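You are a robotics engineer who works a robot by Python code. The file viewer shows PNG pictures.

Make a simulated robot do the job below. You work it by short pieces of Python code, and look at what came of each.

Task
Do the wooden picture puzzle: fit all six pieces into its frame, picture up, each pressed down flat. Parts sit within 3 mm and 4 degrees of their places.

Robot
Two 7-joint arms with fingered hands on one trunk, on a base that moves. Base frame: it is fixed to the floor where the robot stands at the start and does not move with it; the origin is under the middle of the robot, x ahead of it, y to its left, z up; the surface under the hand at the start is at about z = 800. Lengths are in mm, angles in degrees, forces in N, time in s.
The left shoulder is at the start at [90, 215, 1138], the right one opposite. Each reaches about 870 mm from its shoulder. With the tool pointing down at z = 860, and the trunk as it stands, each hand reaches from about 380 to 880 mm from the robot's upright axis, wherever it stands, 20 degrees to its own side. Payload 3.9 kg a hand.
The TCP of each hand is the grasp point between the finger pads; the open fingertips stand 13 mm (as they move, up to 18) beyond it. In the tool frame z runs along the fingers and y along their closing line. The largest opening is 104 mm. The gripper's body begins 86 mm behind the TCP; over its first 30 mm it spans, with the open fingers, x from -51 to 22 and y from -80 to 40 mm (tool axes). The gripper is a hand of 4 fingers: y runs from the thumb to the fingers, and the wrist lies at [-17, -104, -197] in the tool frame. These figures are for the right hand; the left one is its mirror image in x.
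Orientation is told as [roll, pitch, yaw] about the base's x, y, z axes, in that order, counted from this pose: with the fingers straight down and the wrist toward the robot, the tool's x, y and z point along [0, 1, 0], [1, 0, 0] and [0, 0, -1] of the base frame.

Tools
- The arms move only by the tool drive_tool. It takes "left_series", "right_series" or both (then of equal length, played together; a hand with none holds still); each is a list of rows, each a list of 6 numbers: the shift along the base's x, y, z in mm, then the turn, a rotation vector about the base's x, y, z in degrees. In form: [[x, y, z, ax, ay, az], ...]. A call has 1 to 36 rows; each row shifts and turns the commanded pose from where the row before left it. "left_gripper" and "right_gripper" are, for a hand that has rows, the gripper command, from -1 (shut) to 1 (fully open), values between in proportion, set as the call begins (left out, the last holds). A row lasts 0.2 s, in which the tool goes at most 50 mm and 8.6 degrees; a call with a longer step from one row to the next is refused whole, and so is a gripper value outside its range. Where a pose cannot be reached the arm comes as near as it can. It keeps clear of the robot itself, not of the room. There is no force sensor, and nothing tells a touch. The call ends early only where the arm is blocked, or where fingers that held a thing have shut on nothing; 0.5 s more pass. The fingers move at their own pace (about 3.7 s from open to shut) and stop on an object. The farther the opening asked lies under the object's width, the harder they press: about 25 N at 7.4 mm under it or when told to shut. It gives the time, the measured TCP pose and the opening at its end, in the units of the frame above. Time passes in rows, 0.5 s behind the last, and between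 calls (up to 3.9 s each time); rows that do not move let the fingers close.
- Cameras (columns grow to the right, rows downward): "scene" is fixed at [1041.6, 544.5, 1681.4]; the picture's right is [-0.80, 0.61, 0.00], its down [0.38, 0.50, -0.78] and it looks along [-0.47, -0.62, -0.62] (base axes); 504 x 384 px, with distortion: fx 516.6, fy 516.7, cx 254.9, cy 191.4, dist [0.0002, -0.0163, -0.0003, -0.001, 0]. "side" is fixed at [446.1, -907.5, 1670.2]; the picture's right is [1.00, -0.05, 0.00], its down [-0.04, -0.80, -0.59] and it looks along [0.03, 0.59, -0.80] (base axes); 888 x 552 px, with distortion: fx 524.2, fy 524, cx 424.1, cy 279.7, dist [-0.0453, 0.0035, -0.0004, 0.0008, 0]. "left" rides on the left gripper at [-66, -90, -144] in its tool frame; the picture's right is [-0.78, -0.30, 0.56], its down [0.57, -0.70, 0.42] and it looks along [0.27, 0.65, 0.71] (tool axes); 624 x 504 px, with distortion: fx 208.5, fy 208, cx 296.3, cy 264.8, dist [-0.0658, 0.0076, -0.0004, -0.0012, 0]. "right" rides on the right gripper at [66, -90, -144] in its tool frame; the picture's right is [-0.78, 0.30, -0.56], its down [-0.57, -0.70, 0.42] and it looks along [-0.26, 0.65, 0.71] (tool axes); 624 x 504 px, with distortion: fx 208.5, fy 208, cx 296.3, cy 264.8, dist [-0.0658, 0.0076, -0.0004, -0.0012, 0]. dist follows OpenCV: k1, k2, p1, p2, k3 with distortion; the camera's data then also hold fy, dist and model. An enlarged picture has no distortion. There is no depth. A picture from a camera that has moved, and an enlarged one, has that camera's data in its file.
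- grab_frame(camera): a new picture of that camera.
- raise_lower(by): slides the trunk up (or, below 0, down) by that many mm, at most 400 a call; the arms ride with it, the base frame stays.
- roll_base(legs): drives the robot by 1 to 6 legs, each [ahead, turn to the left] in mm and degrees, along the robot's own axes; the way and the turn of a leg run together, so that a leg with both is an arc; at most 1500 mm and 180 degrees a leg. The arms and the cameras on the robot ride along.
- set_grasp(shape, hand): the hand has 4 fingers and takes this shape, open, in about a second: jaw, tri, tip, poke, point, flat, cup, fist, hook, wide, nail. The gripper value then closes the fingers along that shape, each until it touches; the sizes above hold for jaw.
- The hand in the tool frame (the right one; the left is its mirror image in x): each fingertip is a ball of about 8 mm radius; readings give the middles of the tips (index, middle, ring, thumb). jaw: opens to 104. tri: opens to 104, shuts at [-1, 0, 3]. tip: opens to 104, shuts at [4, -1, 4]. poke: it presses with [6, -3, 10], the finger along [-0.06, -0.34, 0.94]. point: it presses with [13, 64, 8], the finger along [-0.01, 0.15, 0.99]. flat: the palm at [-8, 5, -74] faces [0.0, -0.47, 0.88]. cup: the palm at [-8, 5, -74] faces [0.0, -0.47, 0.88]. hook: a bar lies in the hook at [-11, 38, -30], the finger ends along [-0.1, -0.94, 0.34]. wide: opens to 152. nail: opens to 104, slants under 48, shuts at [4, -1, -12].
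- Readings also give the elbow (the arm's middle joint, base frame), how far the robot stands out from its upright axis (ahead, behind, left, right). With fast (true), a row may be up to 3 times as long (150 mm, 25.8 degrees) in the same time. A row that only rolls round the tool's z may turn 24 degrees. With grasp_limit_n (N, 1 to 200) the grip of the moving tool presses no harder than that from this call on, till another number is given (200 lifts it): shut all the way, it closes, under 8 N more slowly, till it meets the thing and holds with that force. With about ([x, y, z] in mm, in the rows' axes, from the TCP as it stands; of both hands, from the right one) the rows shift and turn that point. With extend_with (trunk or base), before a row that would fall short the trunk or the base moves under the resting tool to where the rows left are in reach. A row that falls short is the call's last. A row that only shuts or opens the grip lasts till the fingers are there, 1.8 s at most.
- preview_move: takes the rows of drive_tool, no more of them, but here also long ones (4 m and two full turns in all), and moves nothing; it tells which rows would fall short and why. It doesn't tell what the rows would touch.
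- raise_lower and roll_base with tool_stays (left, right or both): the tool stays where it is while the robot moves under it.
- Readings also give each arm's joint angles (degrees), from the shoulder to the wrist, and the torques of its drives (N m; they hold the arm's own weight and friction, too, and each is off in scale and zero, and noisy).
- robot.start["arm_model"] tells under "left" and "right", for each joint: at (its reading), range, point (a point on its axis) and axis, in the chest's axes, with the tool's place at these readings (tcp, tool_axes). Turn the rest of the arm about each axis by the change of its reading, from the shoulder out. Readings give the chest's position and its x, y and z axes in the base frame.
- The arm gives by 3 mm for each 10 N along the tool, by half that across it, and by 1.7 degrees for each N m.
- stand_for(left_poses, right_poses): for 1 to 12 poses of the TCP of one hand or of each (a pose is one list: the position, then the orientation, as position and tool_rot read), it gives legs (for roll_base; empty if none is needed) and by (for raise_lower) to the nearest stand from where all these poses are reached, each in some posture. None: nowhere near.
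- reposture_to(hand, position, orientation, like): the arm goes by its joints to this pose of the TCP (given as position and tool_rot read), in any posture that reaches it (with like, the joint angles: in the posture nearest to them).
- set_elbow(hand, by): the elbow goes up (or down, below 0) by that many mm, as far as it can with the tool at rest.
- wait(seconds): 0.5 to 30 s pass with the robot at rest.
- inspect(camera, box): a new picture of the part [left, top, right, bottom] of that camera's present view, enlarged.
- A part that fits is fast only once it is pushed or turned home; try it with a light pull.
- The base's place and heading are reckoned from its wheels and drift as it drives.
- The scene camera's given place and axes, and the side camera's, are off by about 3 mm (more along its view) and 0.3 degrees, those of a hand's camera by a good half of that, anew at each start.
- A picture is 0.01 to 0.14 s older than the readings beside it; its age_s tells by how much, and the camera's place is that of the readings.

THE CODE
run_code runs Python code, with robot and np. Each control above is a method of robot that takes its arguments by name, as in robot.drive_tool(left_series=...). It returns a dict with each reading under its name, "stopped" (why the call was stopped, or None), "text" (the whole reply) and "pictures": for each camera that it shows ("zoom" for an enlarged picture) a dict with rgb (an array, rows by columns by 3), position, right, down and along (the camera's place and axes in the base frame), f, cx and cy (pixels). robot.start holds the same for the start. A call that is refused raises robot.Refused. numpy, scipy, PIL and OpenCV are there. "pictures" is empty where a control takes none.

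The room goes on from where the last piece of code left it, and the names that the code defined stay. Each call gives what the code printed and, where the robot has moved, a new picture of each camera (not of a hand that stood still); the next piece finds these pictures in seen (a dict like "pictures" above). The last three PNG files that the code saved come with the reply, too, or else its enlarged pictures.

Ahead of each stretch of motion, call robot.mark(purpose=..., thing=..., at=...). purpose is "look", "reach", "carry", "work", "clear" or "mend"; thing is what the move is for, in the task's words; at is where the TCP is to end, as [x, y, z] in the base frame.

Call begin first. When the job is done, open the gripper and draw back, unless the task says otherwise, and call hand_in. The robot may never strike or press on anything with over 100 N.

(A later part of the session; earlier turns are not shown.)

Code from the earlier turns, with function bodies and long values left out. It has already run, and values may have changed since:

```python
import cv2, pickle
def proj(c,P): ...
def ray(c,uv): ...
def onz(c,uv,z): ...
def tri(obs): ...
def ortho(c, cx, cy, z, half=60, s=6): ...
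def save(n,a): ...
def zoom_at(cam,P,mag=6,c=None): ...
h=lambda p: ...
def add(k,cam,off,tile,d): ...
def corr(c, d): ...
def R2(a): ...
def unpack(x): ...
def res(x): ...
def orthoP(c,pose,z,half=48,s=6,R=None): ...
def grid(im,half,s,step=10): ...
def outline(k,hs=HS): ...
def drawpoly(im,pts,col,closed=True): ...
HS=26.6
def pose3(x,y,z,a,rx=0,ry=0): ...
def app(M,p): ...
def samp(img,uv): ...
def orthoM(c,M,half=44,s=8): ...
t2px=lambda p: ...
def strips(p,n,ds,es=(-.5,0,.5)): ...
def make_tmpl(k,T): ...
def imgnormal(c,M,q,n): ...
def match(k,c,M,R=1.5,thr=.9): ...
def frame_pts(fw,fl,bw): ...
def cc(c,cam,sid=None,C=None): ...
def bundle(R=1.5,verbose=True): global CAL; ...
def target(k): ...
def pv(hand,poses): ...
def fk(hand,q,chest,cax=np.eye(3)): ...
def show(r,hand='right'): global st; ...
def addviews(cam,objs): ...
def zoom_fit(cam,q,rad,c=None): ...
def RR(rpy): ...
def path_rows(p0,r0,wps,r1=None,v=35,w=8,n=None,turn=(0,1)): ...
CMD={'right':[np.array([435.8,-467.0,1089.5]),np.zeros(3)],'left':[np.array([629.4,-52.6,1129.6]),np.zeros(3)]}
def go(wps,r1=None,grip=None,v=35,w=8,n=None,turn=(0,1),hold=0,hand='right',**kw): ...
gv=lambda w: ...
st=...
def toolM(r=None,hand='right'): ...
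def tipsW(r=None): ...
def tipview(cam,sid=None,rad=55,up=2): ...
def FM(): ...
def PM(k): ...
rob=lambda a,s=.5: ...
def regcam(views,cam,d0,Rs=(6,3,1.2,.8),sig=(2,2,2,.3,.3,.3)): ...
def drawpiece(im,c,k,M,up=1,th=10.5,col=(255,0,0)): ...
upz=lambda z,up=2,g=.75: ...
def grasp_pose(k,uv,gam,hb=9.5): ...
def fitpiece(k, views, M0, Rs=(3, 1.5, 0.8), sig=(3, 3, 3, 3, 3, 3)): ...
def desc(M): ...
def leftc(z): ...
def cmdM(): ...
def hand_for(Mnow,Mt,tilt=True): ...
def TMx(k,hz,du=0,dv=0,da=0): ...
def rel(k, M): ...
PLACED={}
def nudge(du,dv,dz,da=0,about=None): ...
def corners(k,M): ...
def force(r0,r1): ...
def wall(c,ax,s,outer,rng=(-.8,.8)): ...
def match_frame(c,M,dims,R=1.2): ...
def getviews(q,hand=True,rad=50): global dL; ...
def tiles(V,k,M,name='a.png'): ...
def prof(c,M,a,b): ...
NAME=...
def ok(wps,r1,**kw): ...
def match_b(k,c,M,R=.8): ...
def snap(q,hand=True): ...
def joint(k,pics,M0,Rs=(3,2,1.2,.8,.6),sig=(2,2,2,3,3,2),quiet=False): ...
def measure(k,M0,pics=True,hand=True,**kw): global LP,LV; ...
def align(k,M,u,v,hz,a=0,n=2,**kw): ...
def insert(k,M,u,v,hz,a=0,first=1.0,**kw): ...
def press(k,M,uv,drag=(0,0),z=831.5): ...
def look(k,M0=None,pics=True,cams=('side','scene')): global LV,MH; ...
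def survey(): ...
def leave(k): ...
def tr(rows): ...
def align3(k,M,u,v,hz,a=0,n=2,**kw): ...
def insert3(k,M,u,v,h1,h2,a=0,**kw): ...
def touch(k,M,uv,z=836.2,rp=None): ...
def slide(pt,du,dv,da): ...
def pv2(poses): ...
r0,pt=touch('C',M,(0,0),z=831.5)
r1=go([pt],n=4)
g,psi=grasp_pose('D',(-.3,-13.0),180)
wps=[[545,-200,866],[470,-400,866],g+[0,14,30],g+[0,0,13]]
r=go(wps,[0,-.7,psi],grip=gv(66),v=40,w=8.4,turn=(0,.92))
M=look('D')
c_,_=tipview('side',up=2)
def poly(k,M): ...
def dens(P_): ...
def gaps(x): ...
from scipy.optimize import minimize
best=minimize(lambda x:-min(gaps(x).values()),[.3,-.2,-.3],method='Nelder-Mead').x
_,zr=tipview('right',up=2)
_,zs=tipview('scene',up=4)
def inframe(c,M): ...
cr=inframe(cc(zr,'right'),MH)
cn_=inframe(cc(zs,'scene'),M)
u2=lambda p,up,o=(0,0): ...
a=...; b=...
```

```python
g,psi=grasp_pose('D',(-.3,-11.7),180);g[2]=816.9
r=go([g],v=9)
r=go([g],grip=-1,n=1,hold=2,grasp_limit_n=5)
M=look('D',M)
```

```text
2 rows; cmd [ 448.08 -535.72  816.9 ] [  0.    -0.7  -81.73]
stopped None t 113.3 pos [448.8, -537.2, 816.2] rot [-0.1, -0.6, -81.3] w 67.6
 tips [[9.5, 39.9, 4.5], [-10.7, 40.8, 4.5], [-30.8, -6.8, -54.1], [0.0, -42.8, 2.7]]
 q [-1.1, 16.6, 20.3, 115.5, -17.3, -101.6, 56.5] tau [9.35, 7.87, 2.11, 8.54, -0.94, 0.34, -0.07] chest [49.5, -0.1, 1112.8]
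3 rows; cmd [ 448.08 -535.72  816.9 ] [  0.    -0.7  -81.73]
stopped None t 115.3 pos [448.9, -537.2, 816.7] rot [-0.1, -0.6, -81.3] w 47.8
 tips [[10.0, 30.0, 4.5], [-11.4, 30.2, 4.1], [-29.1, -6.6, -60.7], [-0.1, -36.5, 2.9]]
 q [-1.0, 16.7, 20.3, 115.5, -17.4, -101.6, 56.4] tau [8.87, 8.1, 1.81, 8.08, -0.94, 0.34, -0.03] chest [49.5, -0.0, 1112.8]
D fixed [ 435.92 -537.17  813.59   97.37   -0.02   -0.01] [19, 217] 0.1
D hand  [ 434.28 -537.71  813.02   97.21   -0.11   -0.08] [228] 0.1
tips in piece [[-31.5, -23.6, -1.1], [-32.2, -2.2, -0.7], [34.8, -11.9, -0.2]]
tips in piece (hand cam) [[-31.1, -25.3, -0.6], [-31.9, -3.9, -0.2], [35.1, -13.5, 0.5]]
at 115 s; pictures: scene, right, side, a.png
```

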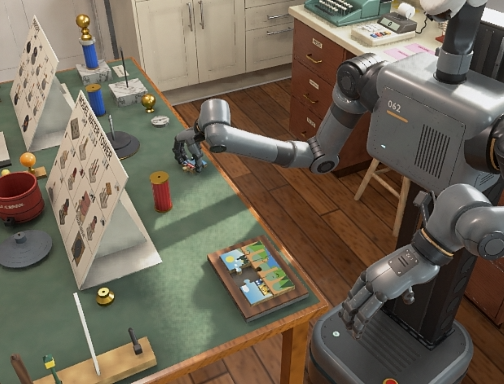

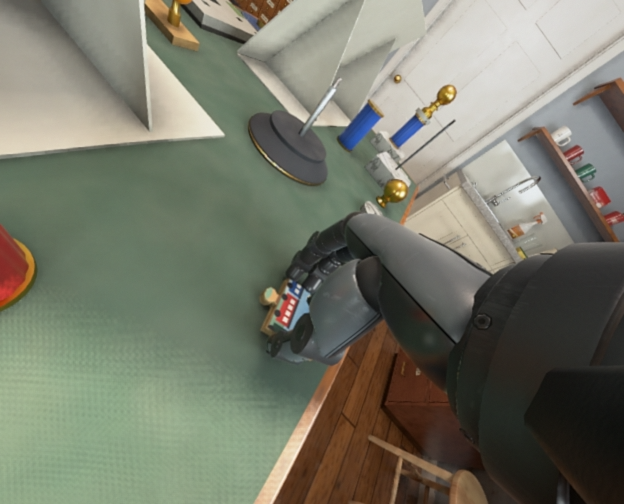

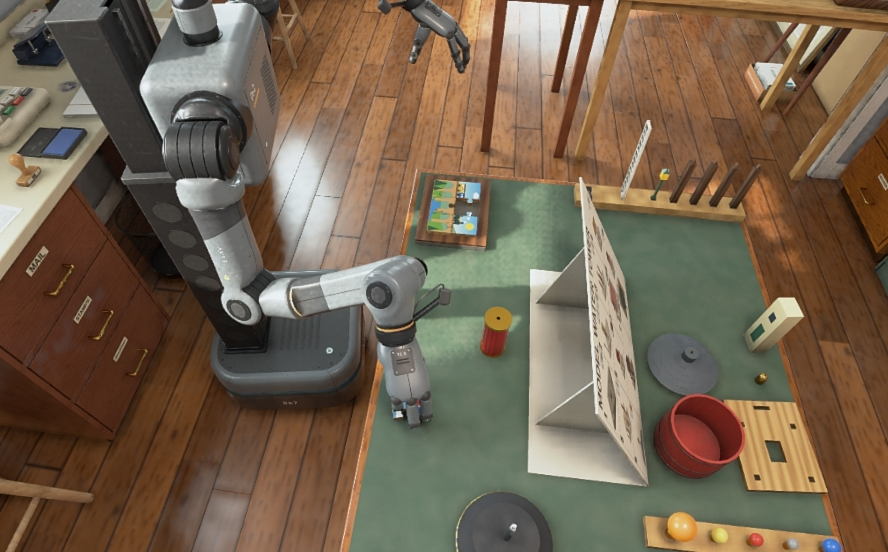

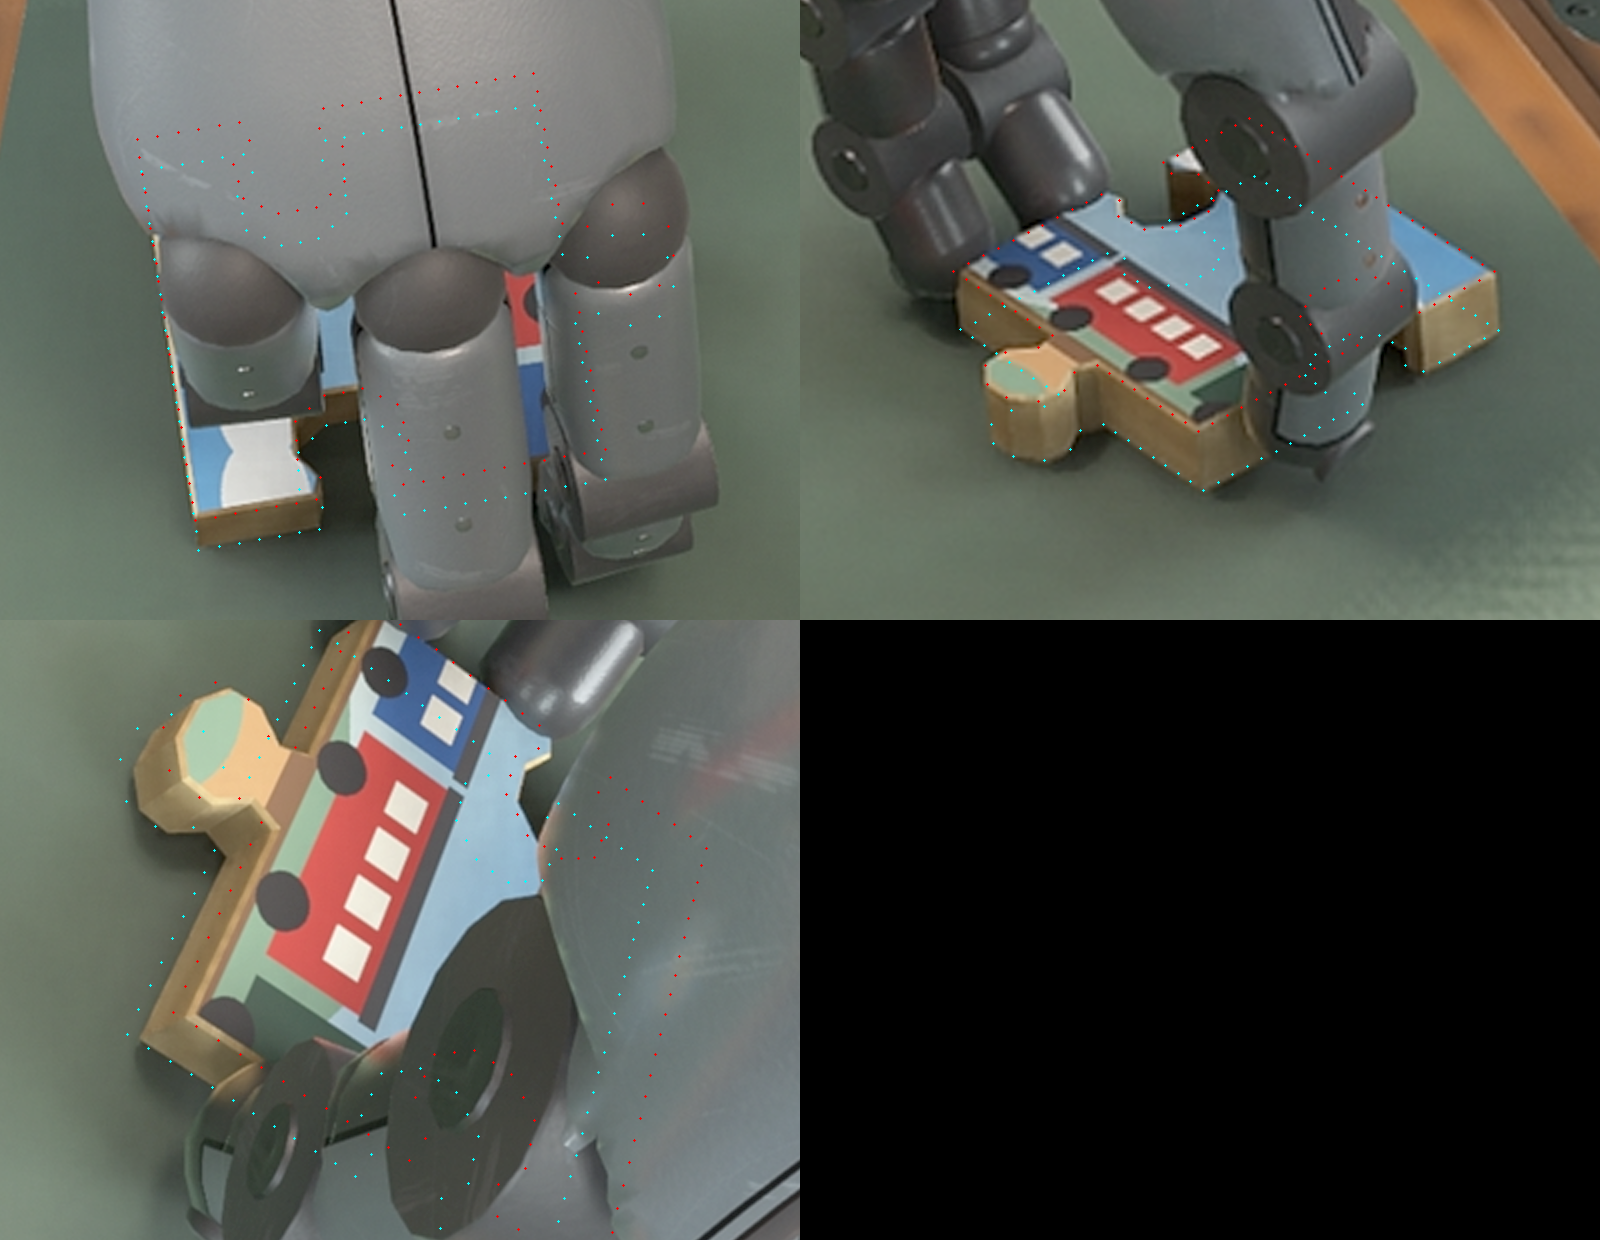

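```python
Hh=np.linalg.inv(cmdM())@M
p,rp=hand_for(M,TMx('D',6),tilt=False)
robot.mark(purpose='carry',thing=NAME['D'],at=p.tolist())
r=go([CMD['right'][0]+[1,2,14]],v=7)
M0=cmdM()@Hh;V={cam:cc(zoom_fit(cam,M0[:3,3],52),cam) for cam in('side','scene','right')}
Mh,n_,e_=fitpiece('D',[V['right']],M0,(3,2,1.2,.8));print(desc(Mh),n_,e_)
M,n_,e_=fitpiece('D',[V['side'],V['scene']],M0,(3,2,1.2,.8),sig=(.5,.5,.5,3,3,3));print(desc(M0),desc(M),n_,e_)
tiles(V,'D',M)
```

```text
3 rows; cmd [ 449.08 -533.72  830.9 ] [  0.    -0.7  -81.73]
stopped None t 116.2 pos [449.8, -535.6, 830.4] rot [-0.1, -0.6, -81.3] w 47.7
 tips [[10.0, 30.0, 4.5], [-11.4, 30.2, 4.1], [-30.6, -4.8, -62.1], [-0.1, -36.5, 2.9]]
 q [0.2, 17.2, 20.5, 116.6, -17.4, -103.8, 55.6] tau [9.55, 8.04, 1.85, 7.62, -0.93, 0.36, 0.01] chest [49.5, -0.0, 1112.8]
[ 436.04 -535.5   827.26   97.38   -0.25   -1.62] [227] 0.09
[ 436.92 -535.17  827.59   97.37   -0.02   -0.01] [ 437.13 -534.45  827.26   97.53   -0.31   -1.29] [20, 215] 0.07
at 116 s; pictures: scene, right, side, a.png
```

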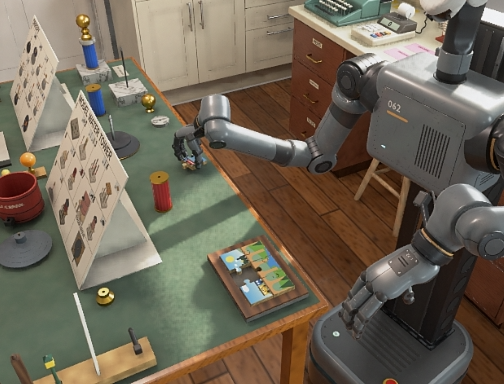

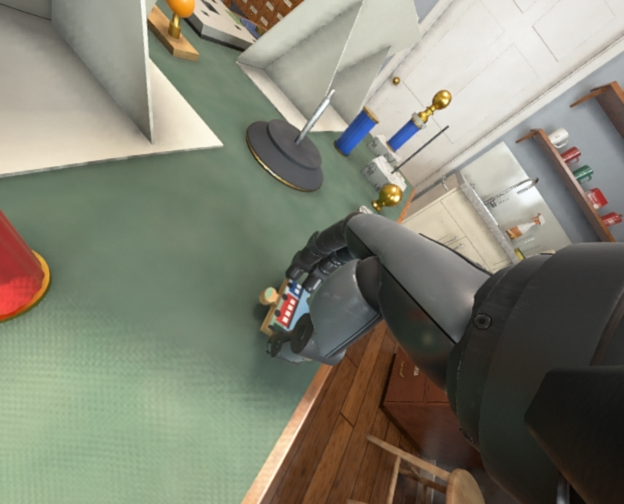

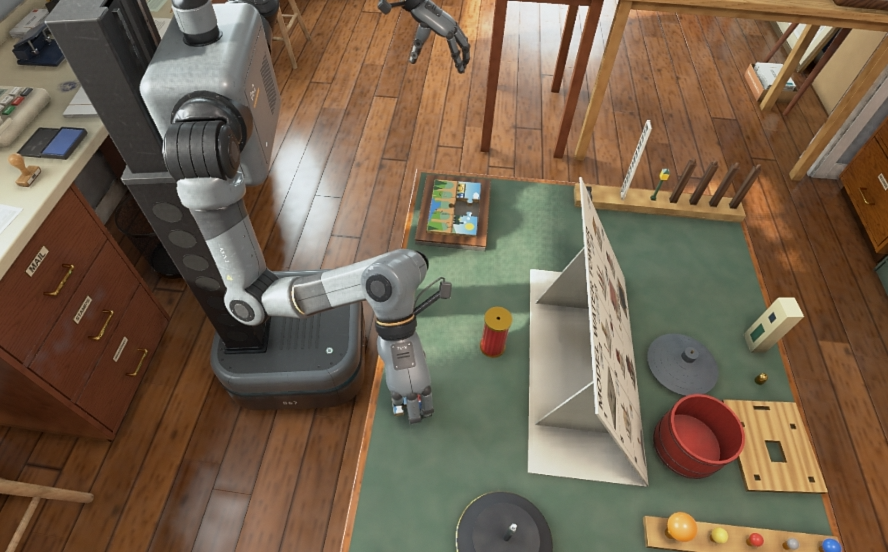

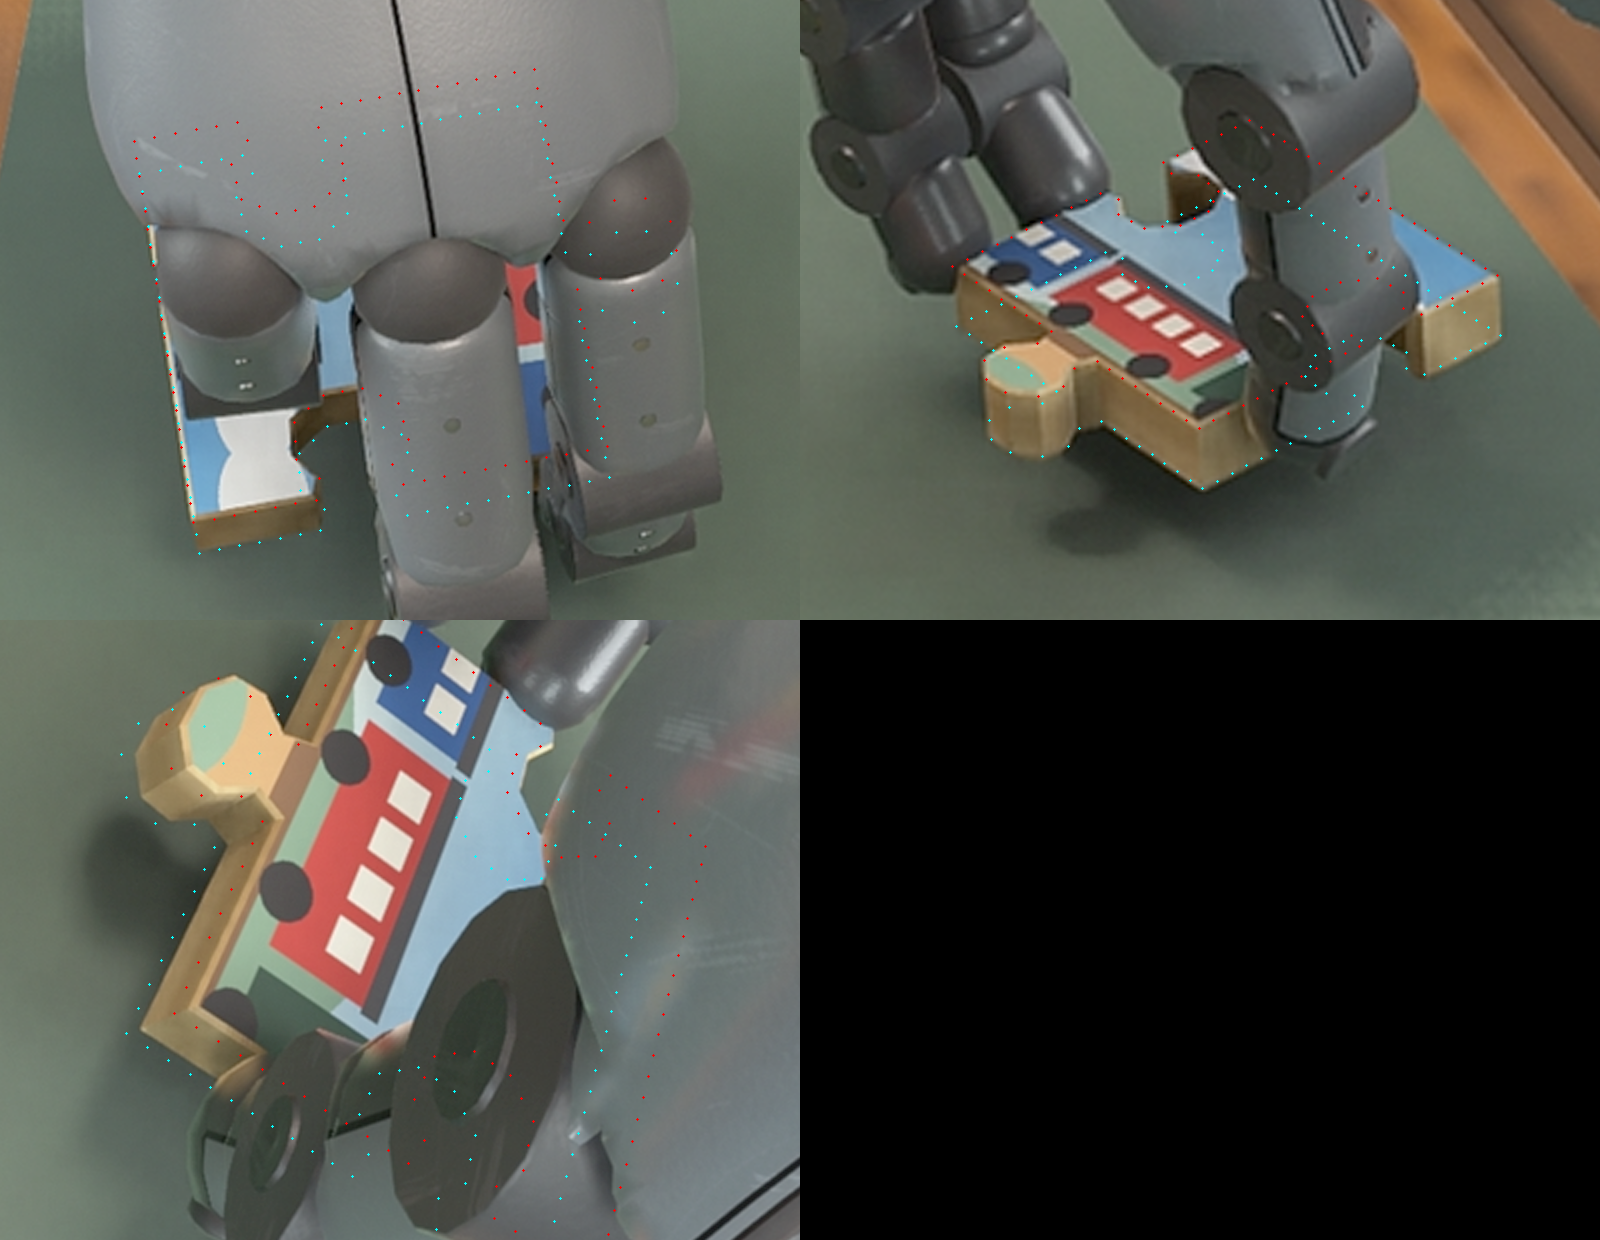

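```python
Hh=np.linalg.inv(cmdM())@M
p,rp=hand_for(M,TMx('D',13,-3.0,-2.8,-.7),tilt=False);print(p,rp)
p0=CMD['right'][0];wps=[p0+[4,40,22],[475,-360,859],p+[-10,-45,12],p];ok(wps,rp,v=36,w=8.4,turn=(0,.92))
r=go(wps,rp,v=36,w=8.4,turn=(0,.92));print(r['right_elbow'])
OCC=list('BAFECD');M0=cmdM()@Hh;M0[:2,3]+=R2(-100)@np.array([3,2.5]);M=measure('D',M0)
```

```text
[569.92 -82.56 845.42] [ 0.   -0.7  79.91]
25 rows; cmd [569.92 -82.56 845.42] [ 0.   -0.7  79.91]
stopped None t 121.5 pos [571.0, -84.6, 844.8] rot [0.0, -0.7, 79.8] w 47.7
 tips [[10.0, 30.0, 4.5], [-11.4, 30.2, 4.1], [-30.6, -4.8, -62.1], [-0.1, -36.5, 2.9]]
 q [25.3, 22.9, -16.2, 111.8, 60.8, -95.2, -34.4] tau [14.47, 2.37, 4.47, 7.81, -0.14, 0.57, -0.04] chest [49.4, 0.4, 1114.0]
[276.3, -312.9, 881.8]
side/p:57/57:0.12 side/b:25/31:0.40 scene/p:130/130:0.06 scene/b:41/41:0.20 left/p:183/183:0.11 left/b:9/10:0.27 left/o:164/164:0.13 left/o:41/41:0.22 left/o:142/142:0.32 left/o:42/42:0.17 left/o:85/86:0.15 left/f:36/38:0.28 left/o:182/182:0.13 left/o:161/161:0.13 left/o:143/143:0.10 left/o:32/32:0.10 left/f:29/30:0.17 left/o:73/73:0.19 left/o:94/94:0.17 left/o:139/139:0.08 left/o:185/185:0.19 left/o:92/92:0.20 right/p:226/226:0.08 right/b:7/9:0.41 right/o:122/122:0.21 right/o:31/31:0.07 right/o:101/101:0.14 right/f:25/25:0.07 right/f:20/22:0.17 right/f:1/1:0.52 right/f:18/22:0.20
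{'left': array([ 0.72, -2.9 , -1.69, -0.07, -0.12, -0.16]), 'right': array([ 0.67,  1.02, -1.47, -0.  ,  0.02,  0.02])}
D rel [ 0.93  0.99 12.02 -1.64 -1.32  1.03] sd [0.03 0.04 0.05 0.11 0.14 0.07]
corners [[-26.6, -25.1, 13.1], [26.6, -26.6, 12.2], [28.1, 26.6, 10.9], [-25.1, 28.1, 11.9]]
tips [[-32.2, -23.3, 22.4], [-32.4, -1.9, 22.8], [34.3, -13.3, 23.2]]
at 122 s; pictures: scene, right, side, a.png
```

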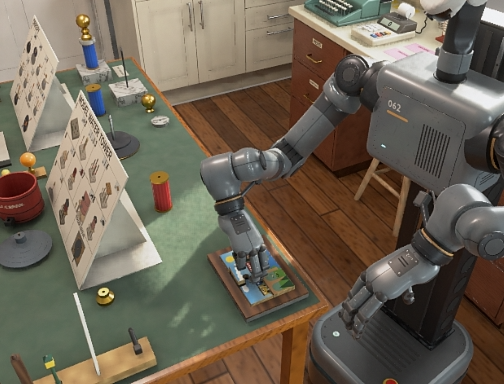

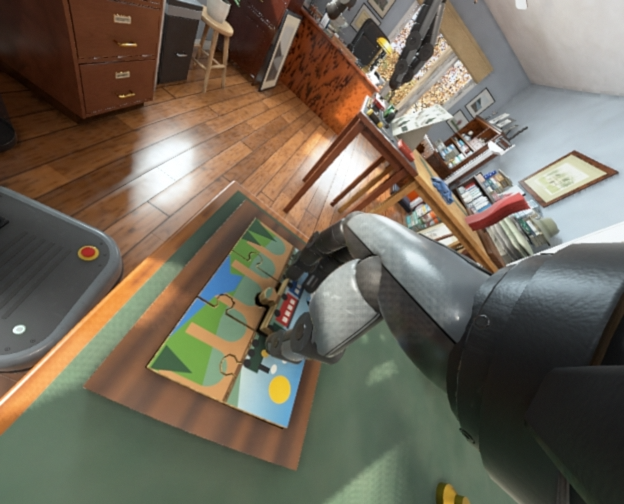

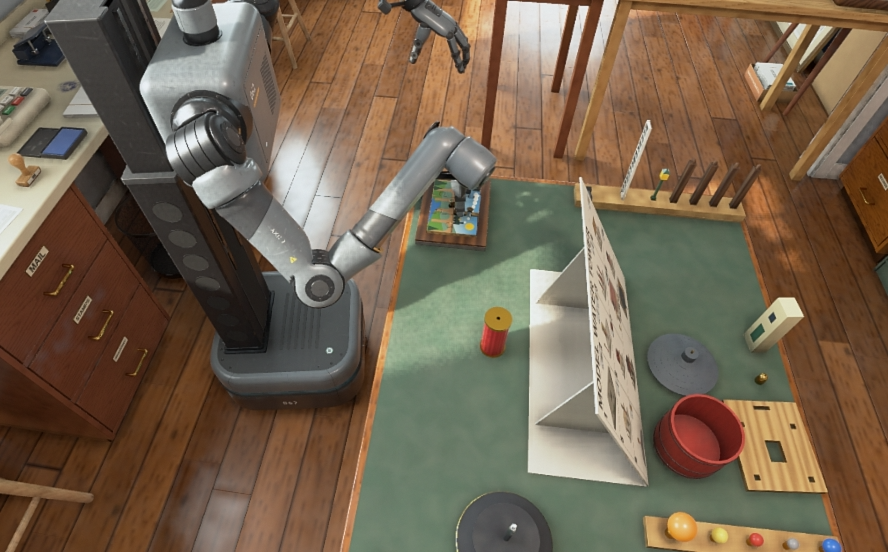

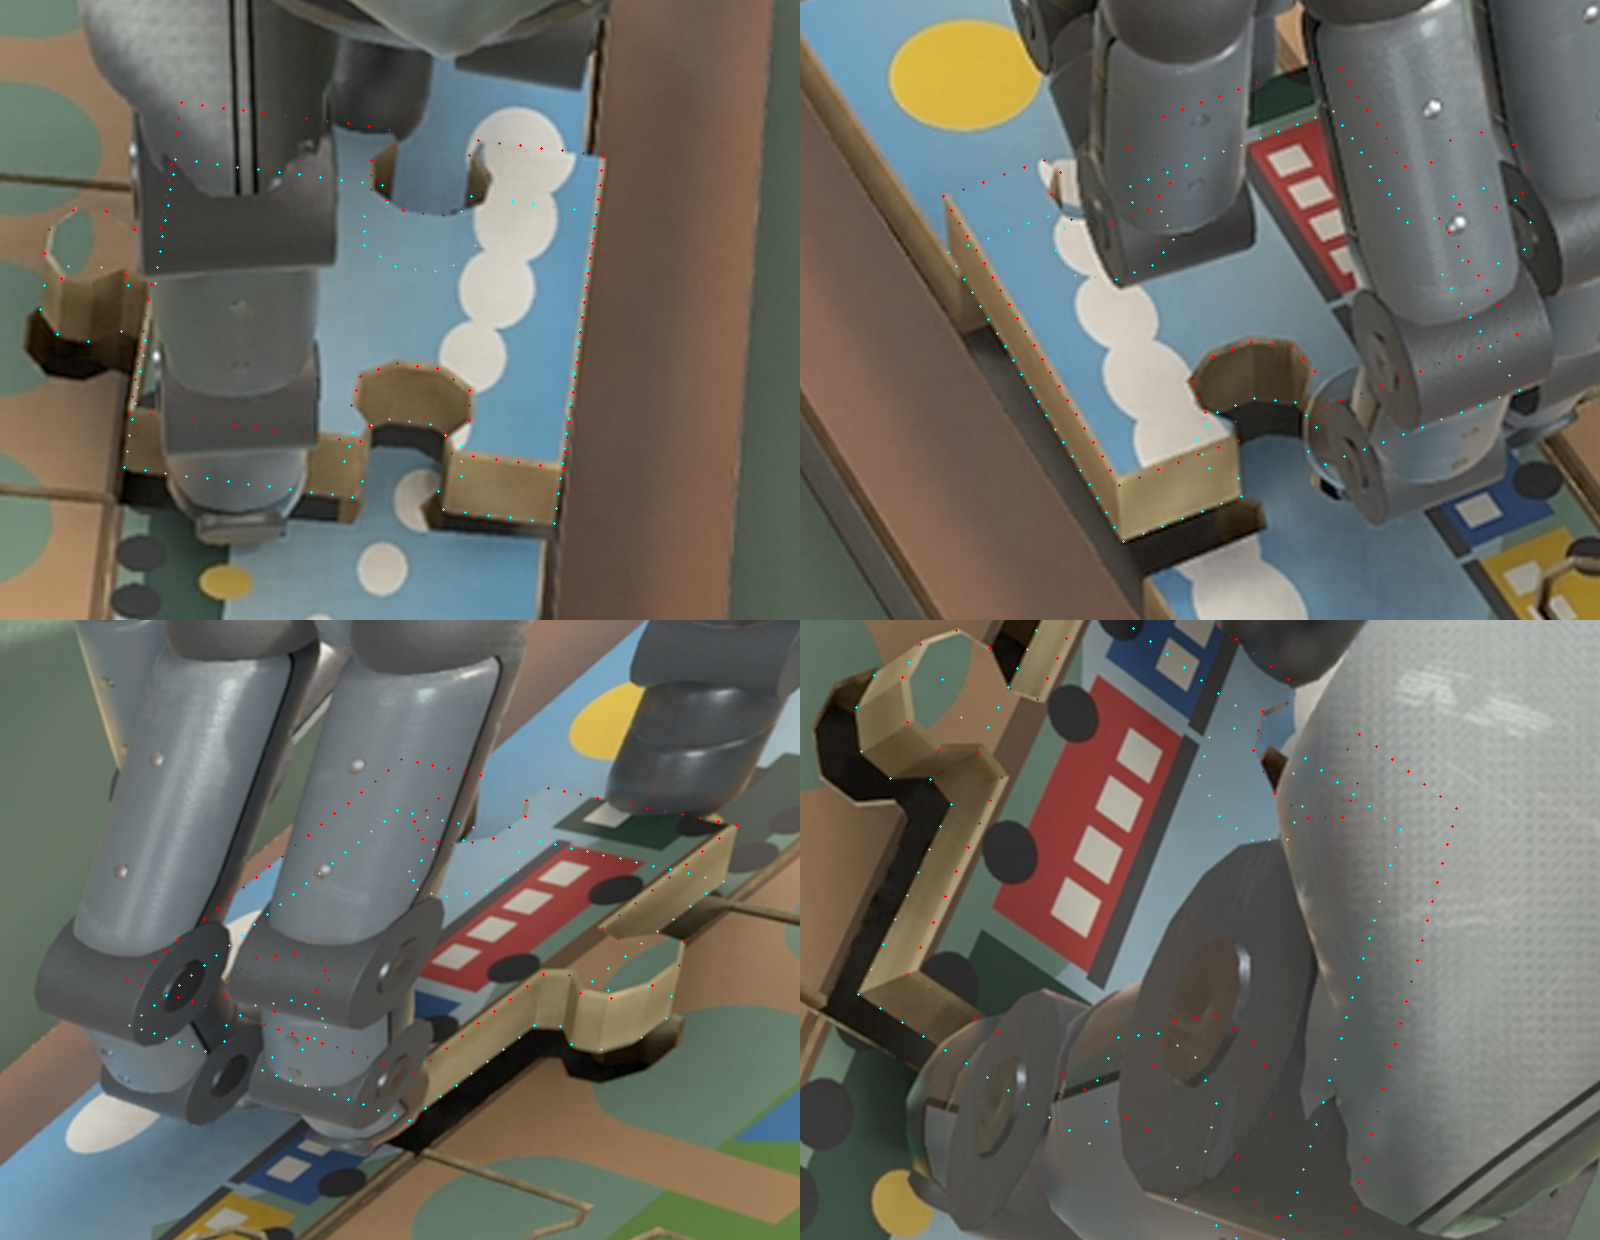

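```python
M=align3('D',M,.3,-.1,8.9,-.7,pics=False);save('a.png',np.zeros((8,8,3)))
```

```text
2 rows; cmd [568.75 -81.89 841.85] [-1.32  0.33 80.85]
stopped None t 122.2 pos [570.1, -84.1, 840.8] rot [-1.4, 0.6, 80.8] w 47.7
 tips [[10.0, 30.0, 4.5], [-11.4, 30.2, 4.1], [-30.6, -4.8, -62.1], [-0.1, -36.5, 2.9]]
 q [25.1, 23.3, -17.4, 112.5, 59.6, -95.1, -35.2] tau [15.66, 3.16, 4.11, 7.48, -0.15, 0.53, -0.04] chest [49.4, 0.4, 1114.0]
side/p:57/57:0.08 side/b:11/27:1.09 scene/p:143/143:0.05 scene/b:39/40:0.24 left/p:177/177:0.08 left/b:12/14:0.44 left/o:167/169:0.11 left/o:51/51:0.15 left/o:140/140:0.13 left/o:42/42:0.05 left/o:76/77:0.11 left/f:36/39:0.16 left/o:175/175:0.11 left/o:162/162:0.11 left/o:139/139:0.24 left/o:32/32:0.16 left/f:27/28:0.15 left/o:67/67:0.10 left/o:95/95:0.11 left/o:136/136:0.08 left/o:185/185:0.08 left/o:89/89:0.09 right/p:227/227:0.09 right/b:9/11:0.41 right/o:110/110:0.06 right/o:41/41:0.14 right/o:104/104:0.18 right/f:26/26:0.22 right/f:20/22:0.21 right/f:21/22:0.15
{'left': array([ 0.74, -2.79, -1.37, -0.05, -0.08, -0.17]), 'right': array([-0.61,  1.44, -0.88, -0.1 , -0.02,  0.  ])}
D rel [ 0.95 -0.57  9.28 -0.61  0.03 -0.23] sd [0.03 0.04 0.05 0.11 0.14 0.07]
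corners [[-25.9, -26.9, 9.2], [27.3, -27.4, 9.4], [27.9, 25.8, 9.4], [-25.3, 26.3, 9.2]]
tips [[-32.3, -24.6, 17.5], [-32.8, -3.3, 18.4], [34.0, -13.5, 20.0]]
at 122 s; pictures: scene, right, side, a.png
```

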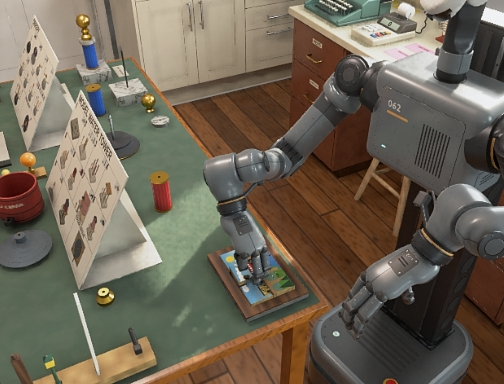

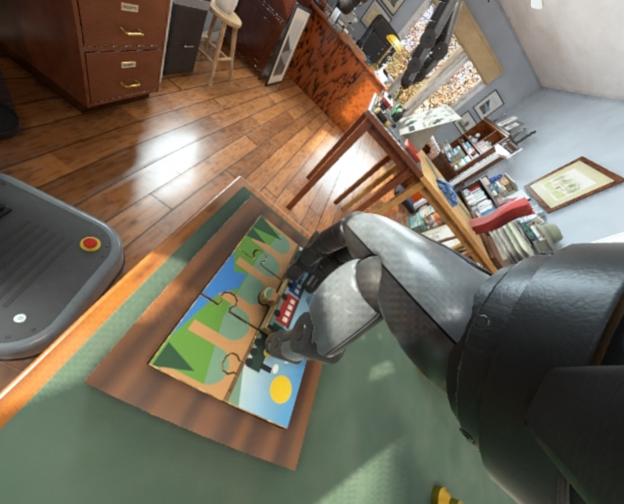

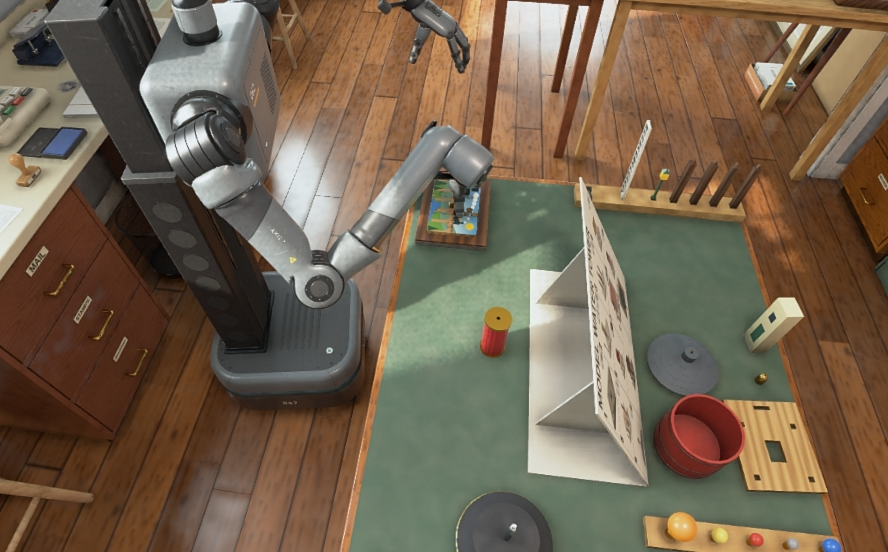

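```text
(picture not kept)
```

```python
Hh=np.linalg.inv(cmdM())@M;r0=st
p,rp=nudge(-.6,.45,-1.5);r=go([p],rp,n=2);print(force(r0,r))
M=measure('D',cmdM()@Hh,Rs=(2,1.2,.8,.6))
```

```text
2 rows; cmd [569.3  -81.38 840.35] [-1.32  0.33 80.85]
stopped None t 122.7 pos [568.6, -84.1, 839.6] rot [-1.4, 0.5, 80.8] w 47.7
 tips [[10.0, 30.0, 4.5], [-11.4, 30.2, 4.1], [-30.6, -4.8, -62.1], [-0.1, -36.5, 2.9]]
 q [25.1, 23.3, -17.4, 112.4, 59.6, -94.9, -35.3] tau [14.44, 2.05, 3.87, 7.27, -0.16, 0.58, -0.06] chest [49.4, 0.3, 1114.0]
[ 0.48  1.25 -2.29]
side/p:57/57:0.10 side/b:12/27:1.17 scene/p:144/144:0.05 scene/b:40/40:0.19 left/p:177/177:0.09 left/b:16/18:0.31 left/o:165/165:0.10 left/o:57/57:0.17 left/o:142/142:0.30 left/o:41/41:0.16 left/o:80/80:0.13 left/f:37/39:0.27 left/o:170/170:0.12 left/o:160/160:0.13 left/o:145/145:0.13 left/o:32/32:0.06 left/o:26/26:0.13 left/f:26/28:0.16 left/o:63/63:0.21 left/o:93/93:0.17 left/o:136/136:0.07 left/o:185/185:0.16 left/o:92/92:0.18 right/p:227/227:0.09 right/b:7/8:0.28 right/o:114/114:0.12 right/o:44/45:0.07 right/o:97/97:0.15 right/f:26/26:0.17 right/f:21/23:0.20 right/f:22/22:0.30
{'left': array([ 0.71, -2.91, -1.74, -0.07, -0.12, -0.16]), 'right': array([-0.34,  0.54, -2.13,  0.1 ,  0.03, -0.06])}
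D rel [ 0.94 -0.31  8.21 -0.63  0.05 -0.22] sd [0.03 0.04 0.05 0.11 0.13 0.07]
corners [[-25.9, -26.6, 8.1], [27.3, -27.2, 8.3], [27.9, 26.0, 8.3], [-25.3, 26.6, 8.1]]
tips [[-32.0, -26.1, 16.3], [-32.6, -4.7, 17.2], [34.3, -15.0, 18.7]]
at 123 s; pictures: scene, side, a.png
```

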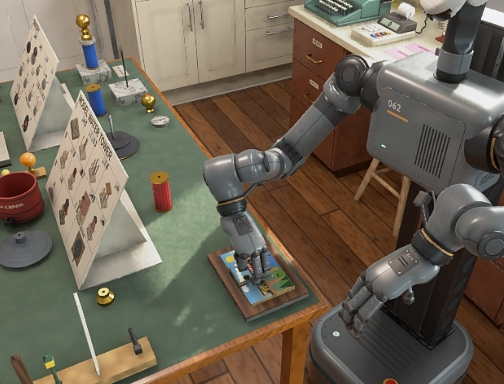

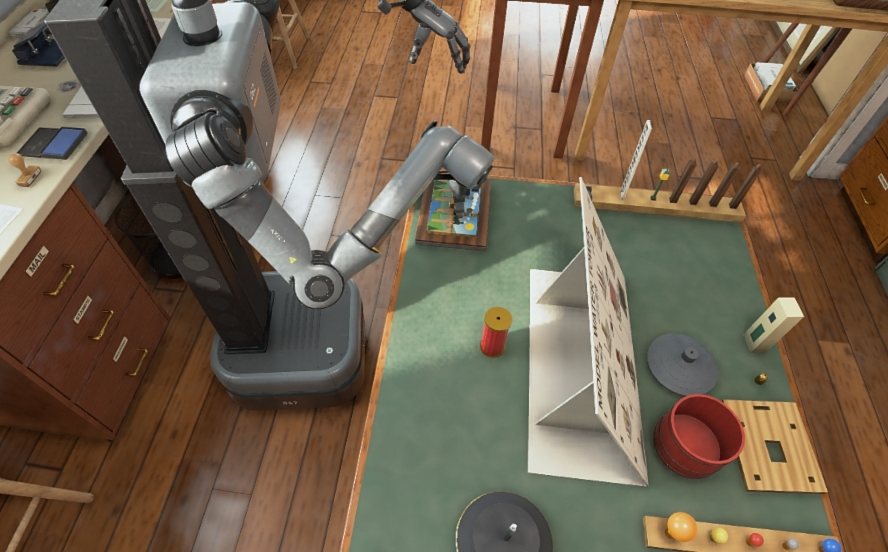

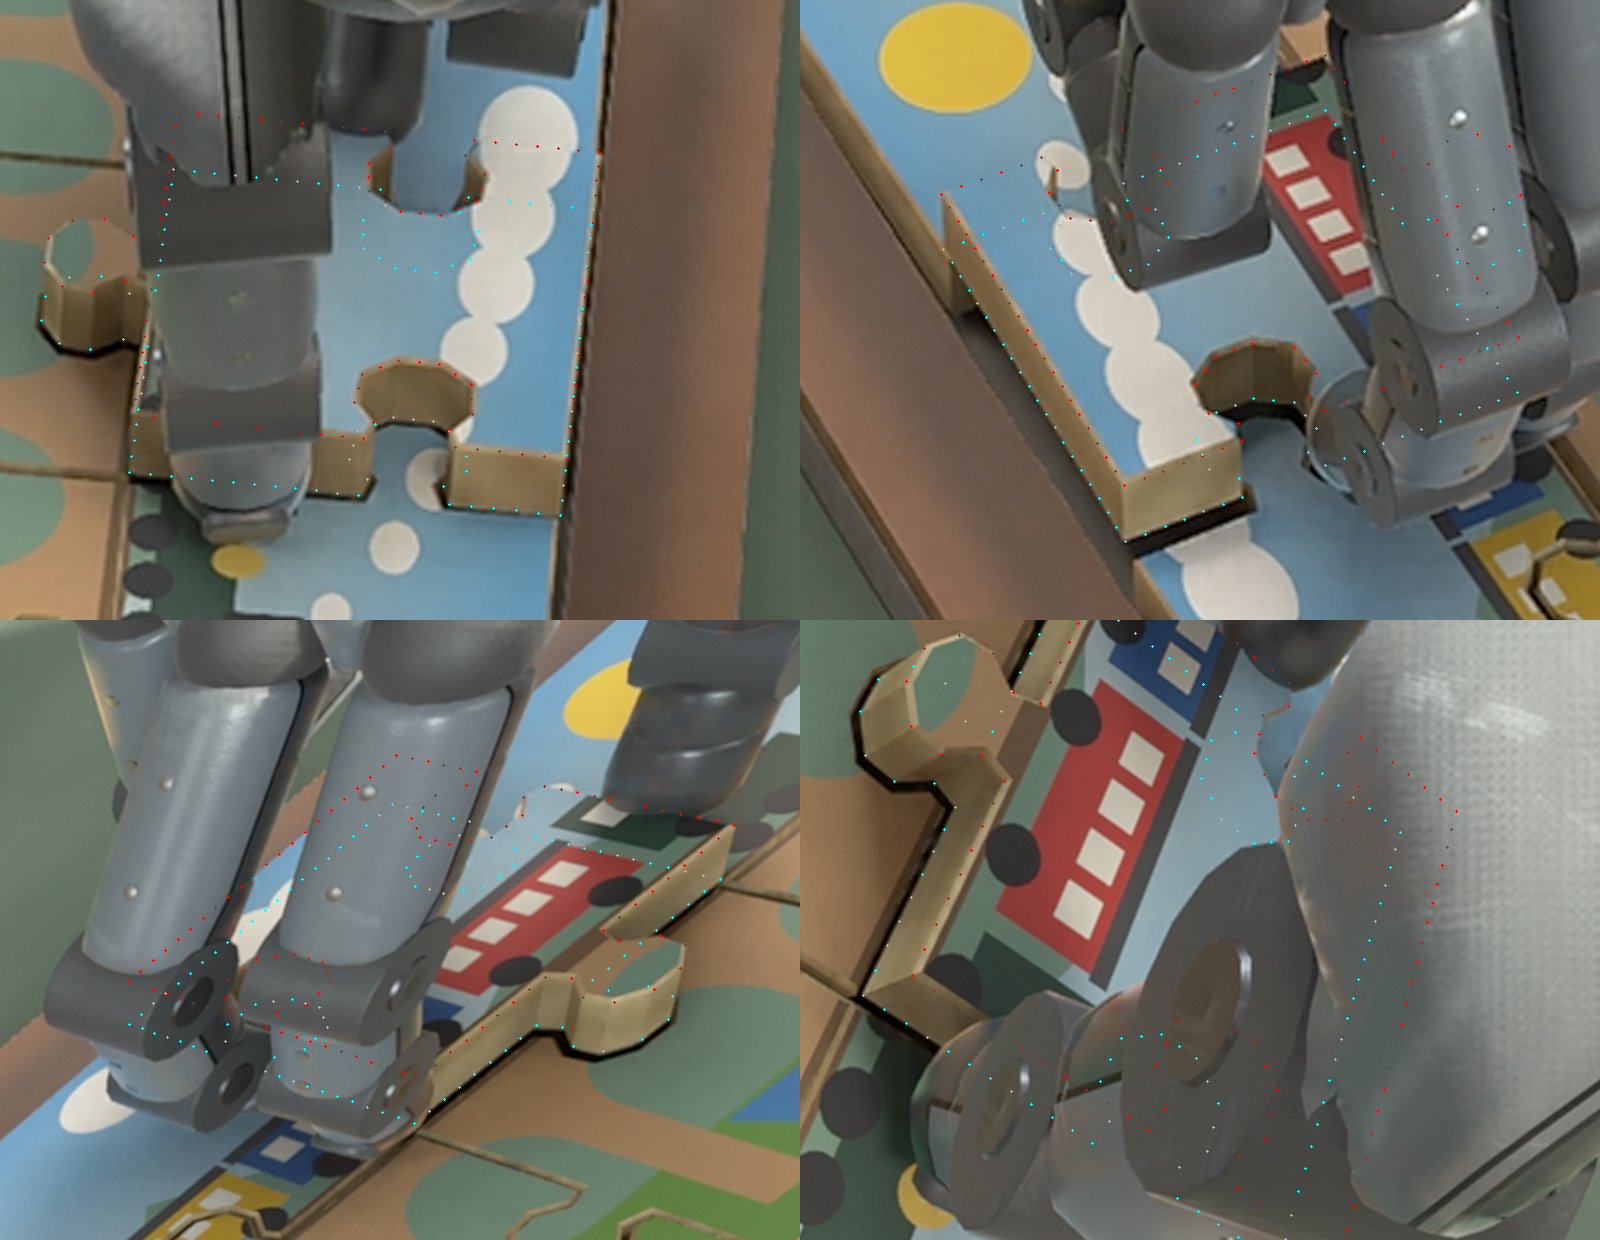

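```python
Hh=np.linalg.inv(cmdM())@M;r0=st
p1,rp=nudge(-.7,.1,-.1);p2=p1+[0,0,-2.0]
rows=path_rows(*CMD['right'],[p1],rp,n=1)+path_rows(p1,rp,[p2],n=2)
r=robot.drive_tool(right_series=rows);CMD['right']=[p2,rp];show(r);print(force(r0,r))
survey();M=measure('D',cmdM()@Hh,Rs=(2,1.2,.8,.6))
```

```text
stopped None t 123.6 pos [569.4, -82.8, 837.6] rot [-1.4, 0.5, 80.8] w 47.7
 tips [[10.0, 30.0, 4.5], [-11.4, 30.2, 4.1], [-30.6, -4.8, -62.1], [-0.1, -36.5, 2.9]]
 q [25.1, 23.2, -17.7, 112.2, 59.4, -94.6, -35.4] tau [14.55, 2.05, 4.16, 7.19, -0.06, 0.45, -0.01] chest [49.3, 0.2, 1114.1]
[-0.77 -0.41  0.66]
placed B [ 0.12 -0.17 -3.3   0.4   0.14  0.04] [34, 154] 0.07
placed A [ 0.67 -0.58 -3.23  0.53  0.15 -0.02] [131, 173] 0.09
placed F [-0.09  0.13 -3.17  0.14 -0.04 -0.  ] [149, 60] 0.09
placed E [ 0.48  0.21 -3.17  0.15  0.02  0.  ] [186, 4] 0.04
placed C [ 0.29 -0.54 -3.21  0.88 -0.01 -0.07] [186, 56] 0.11
side/p:57/57:0.09 side/b:13/32:1.17 scene/p:143/143:0.05 scene/b:38/38:0.27 left/p:177/177:0.09 left/b:18/19:0.27 left/o:149/149:0.13 left/o:69/69:0.17 left/o:145/145:0.27 left/o:41/41:0.29 left/o:92/92:0.12 left/f:34/37:0.13 left/o:153/153:0.24 left/o:160/160:0.13 left/o:144/144:0.11 left/o:32/32:0.10 left/o:35/35:0.09 left/f:22/27:0.37 left/o:47/48:0.27 left/o:92/93:0.17 left/o:139/139:0.08 left/o:186/186:0.09 left/o:103/103:0.18 right/p:227/227:0.10 right/b:7/7:0.39 right/o:108/108:0.22 right/o:43/44:0.17 right/o:107/107:0.16 right/f:26/26:0.12 right/f:20/23:0.25 right/f:21/22:0.20
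{'left': array([ 0.87, -2.71, -1.51, -0.06, -0.08, -0.22]), 'right': array([ 0.12,  1.63, -1.98,  0.05,  0.  , -0.06])}
D rel [-0.44 -0.17  6.24 -0.59 -0.64 -0.24] sd [0.03 0.04 0.05 0.11 0.14 0.07]
corners [[-27.3, -26.6, 6.4], [25.9, -27.2, 6.6], [26.5, 26.0, 6.1], [-26.7, 26.6, 5.8]]
tips [[-33.5, -25.6, 14.3], [-34.0, -4.2, 15.2], [32.9, -14.4, 16.7]]
at 124 s; pictures: scene, side, a.png
```

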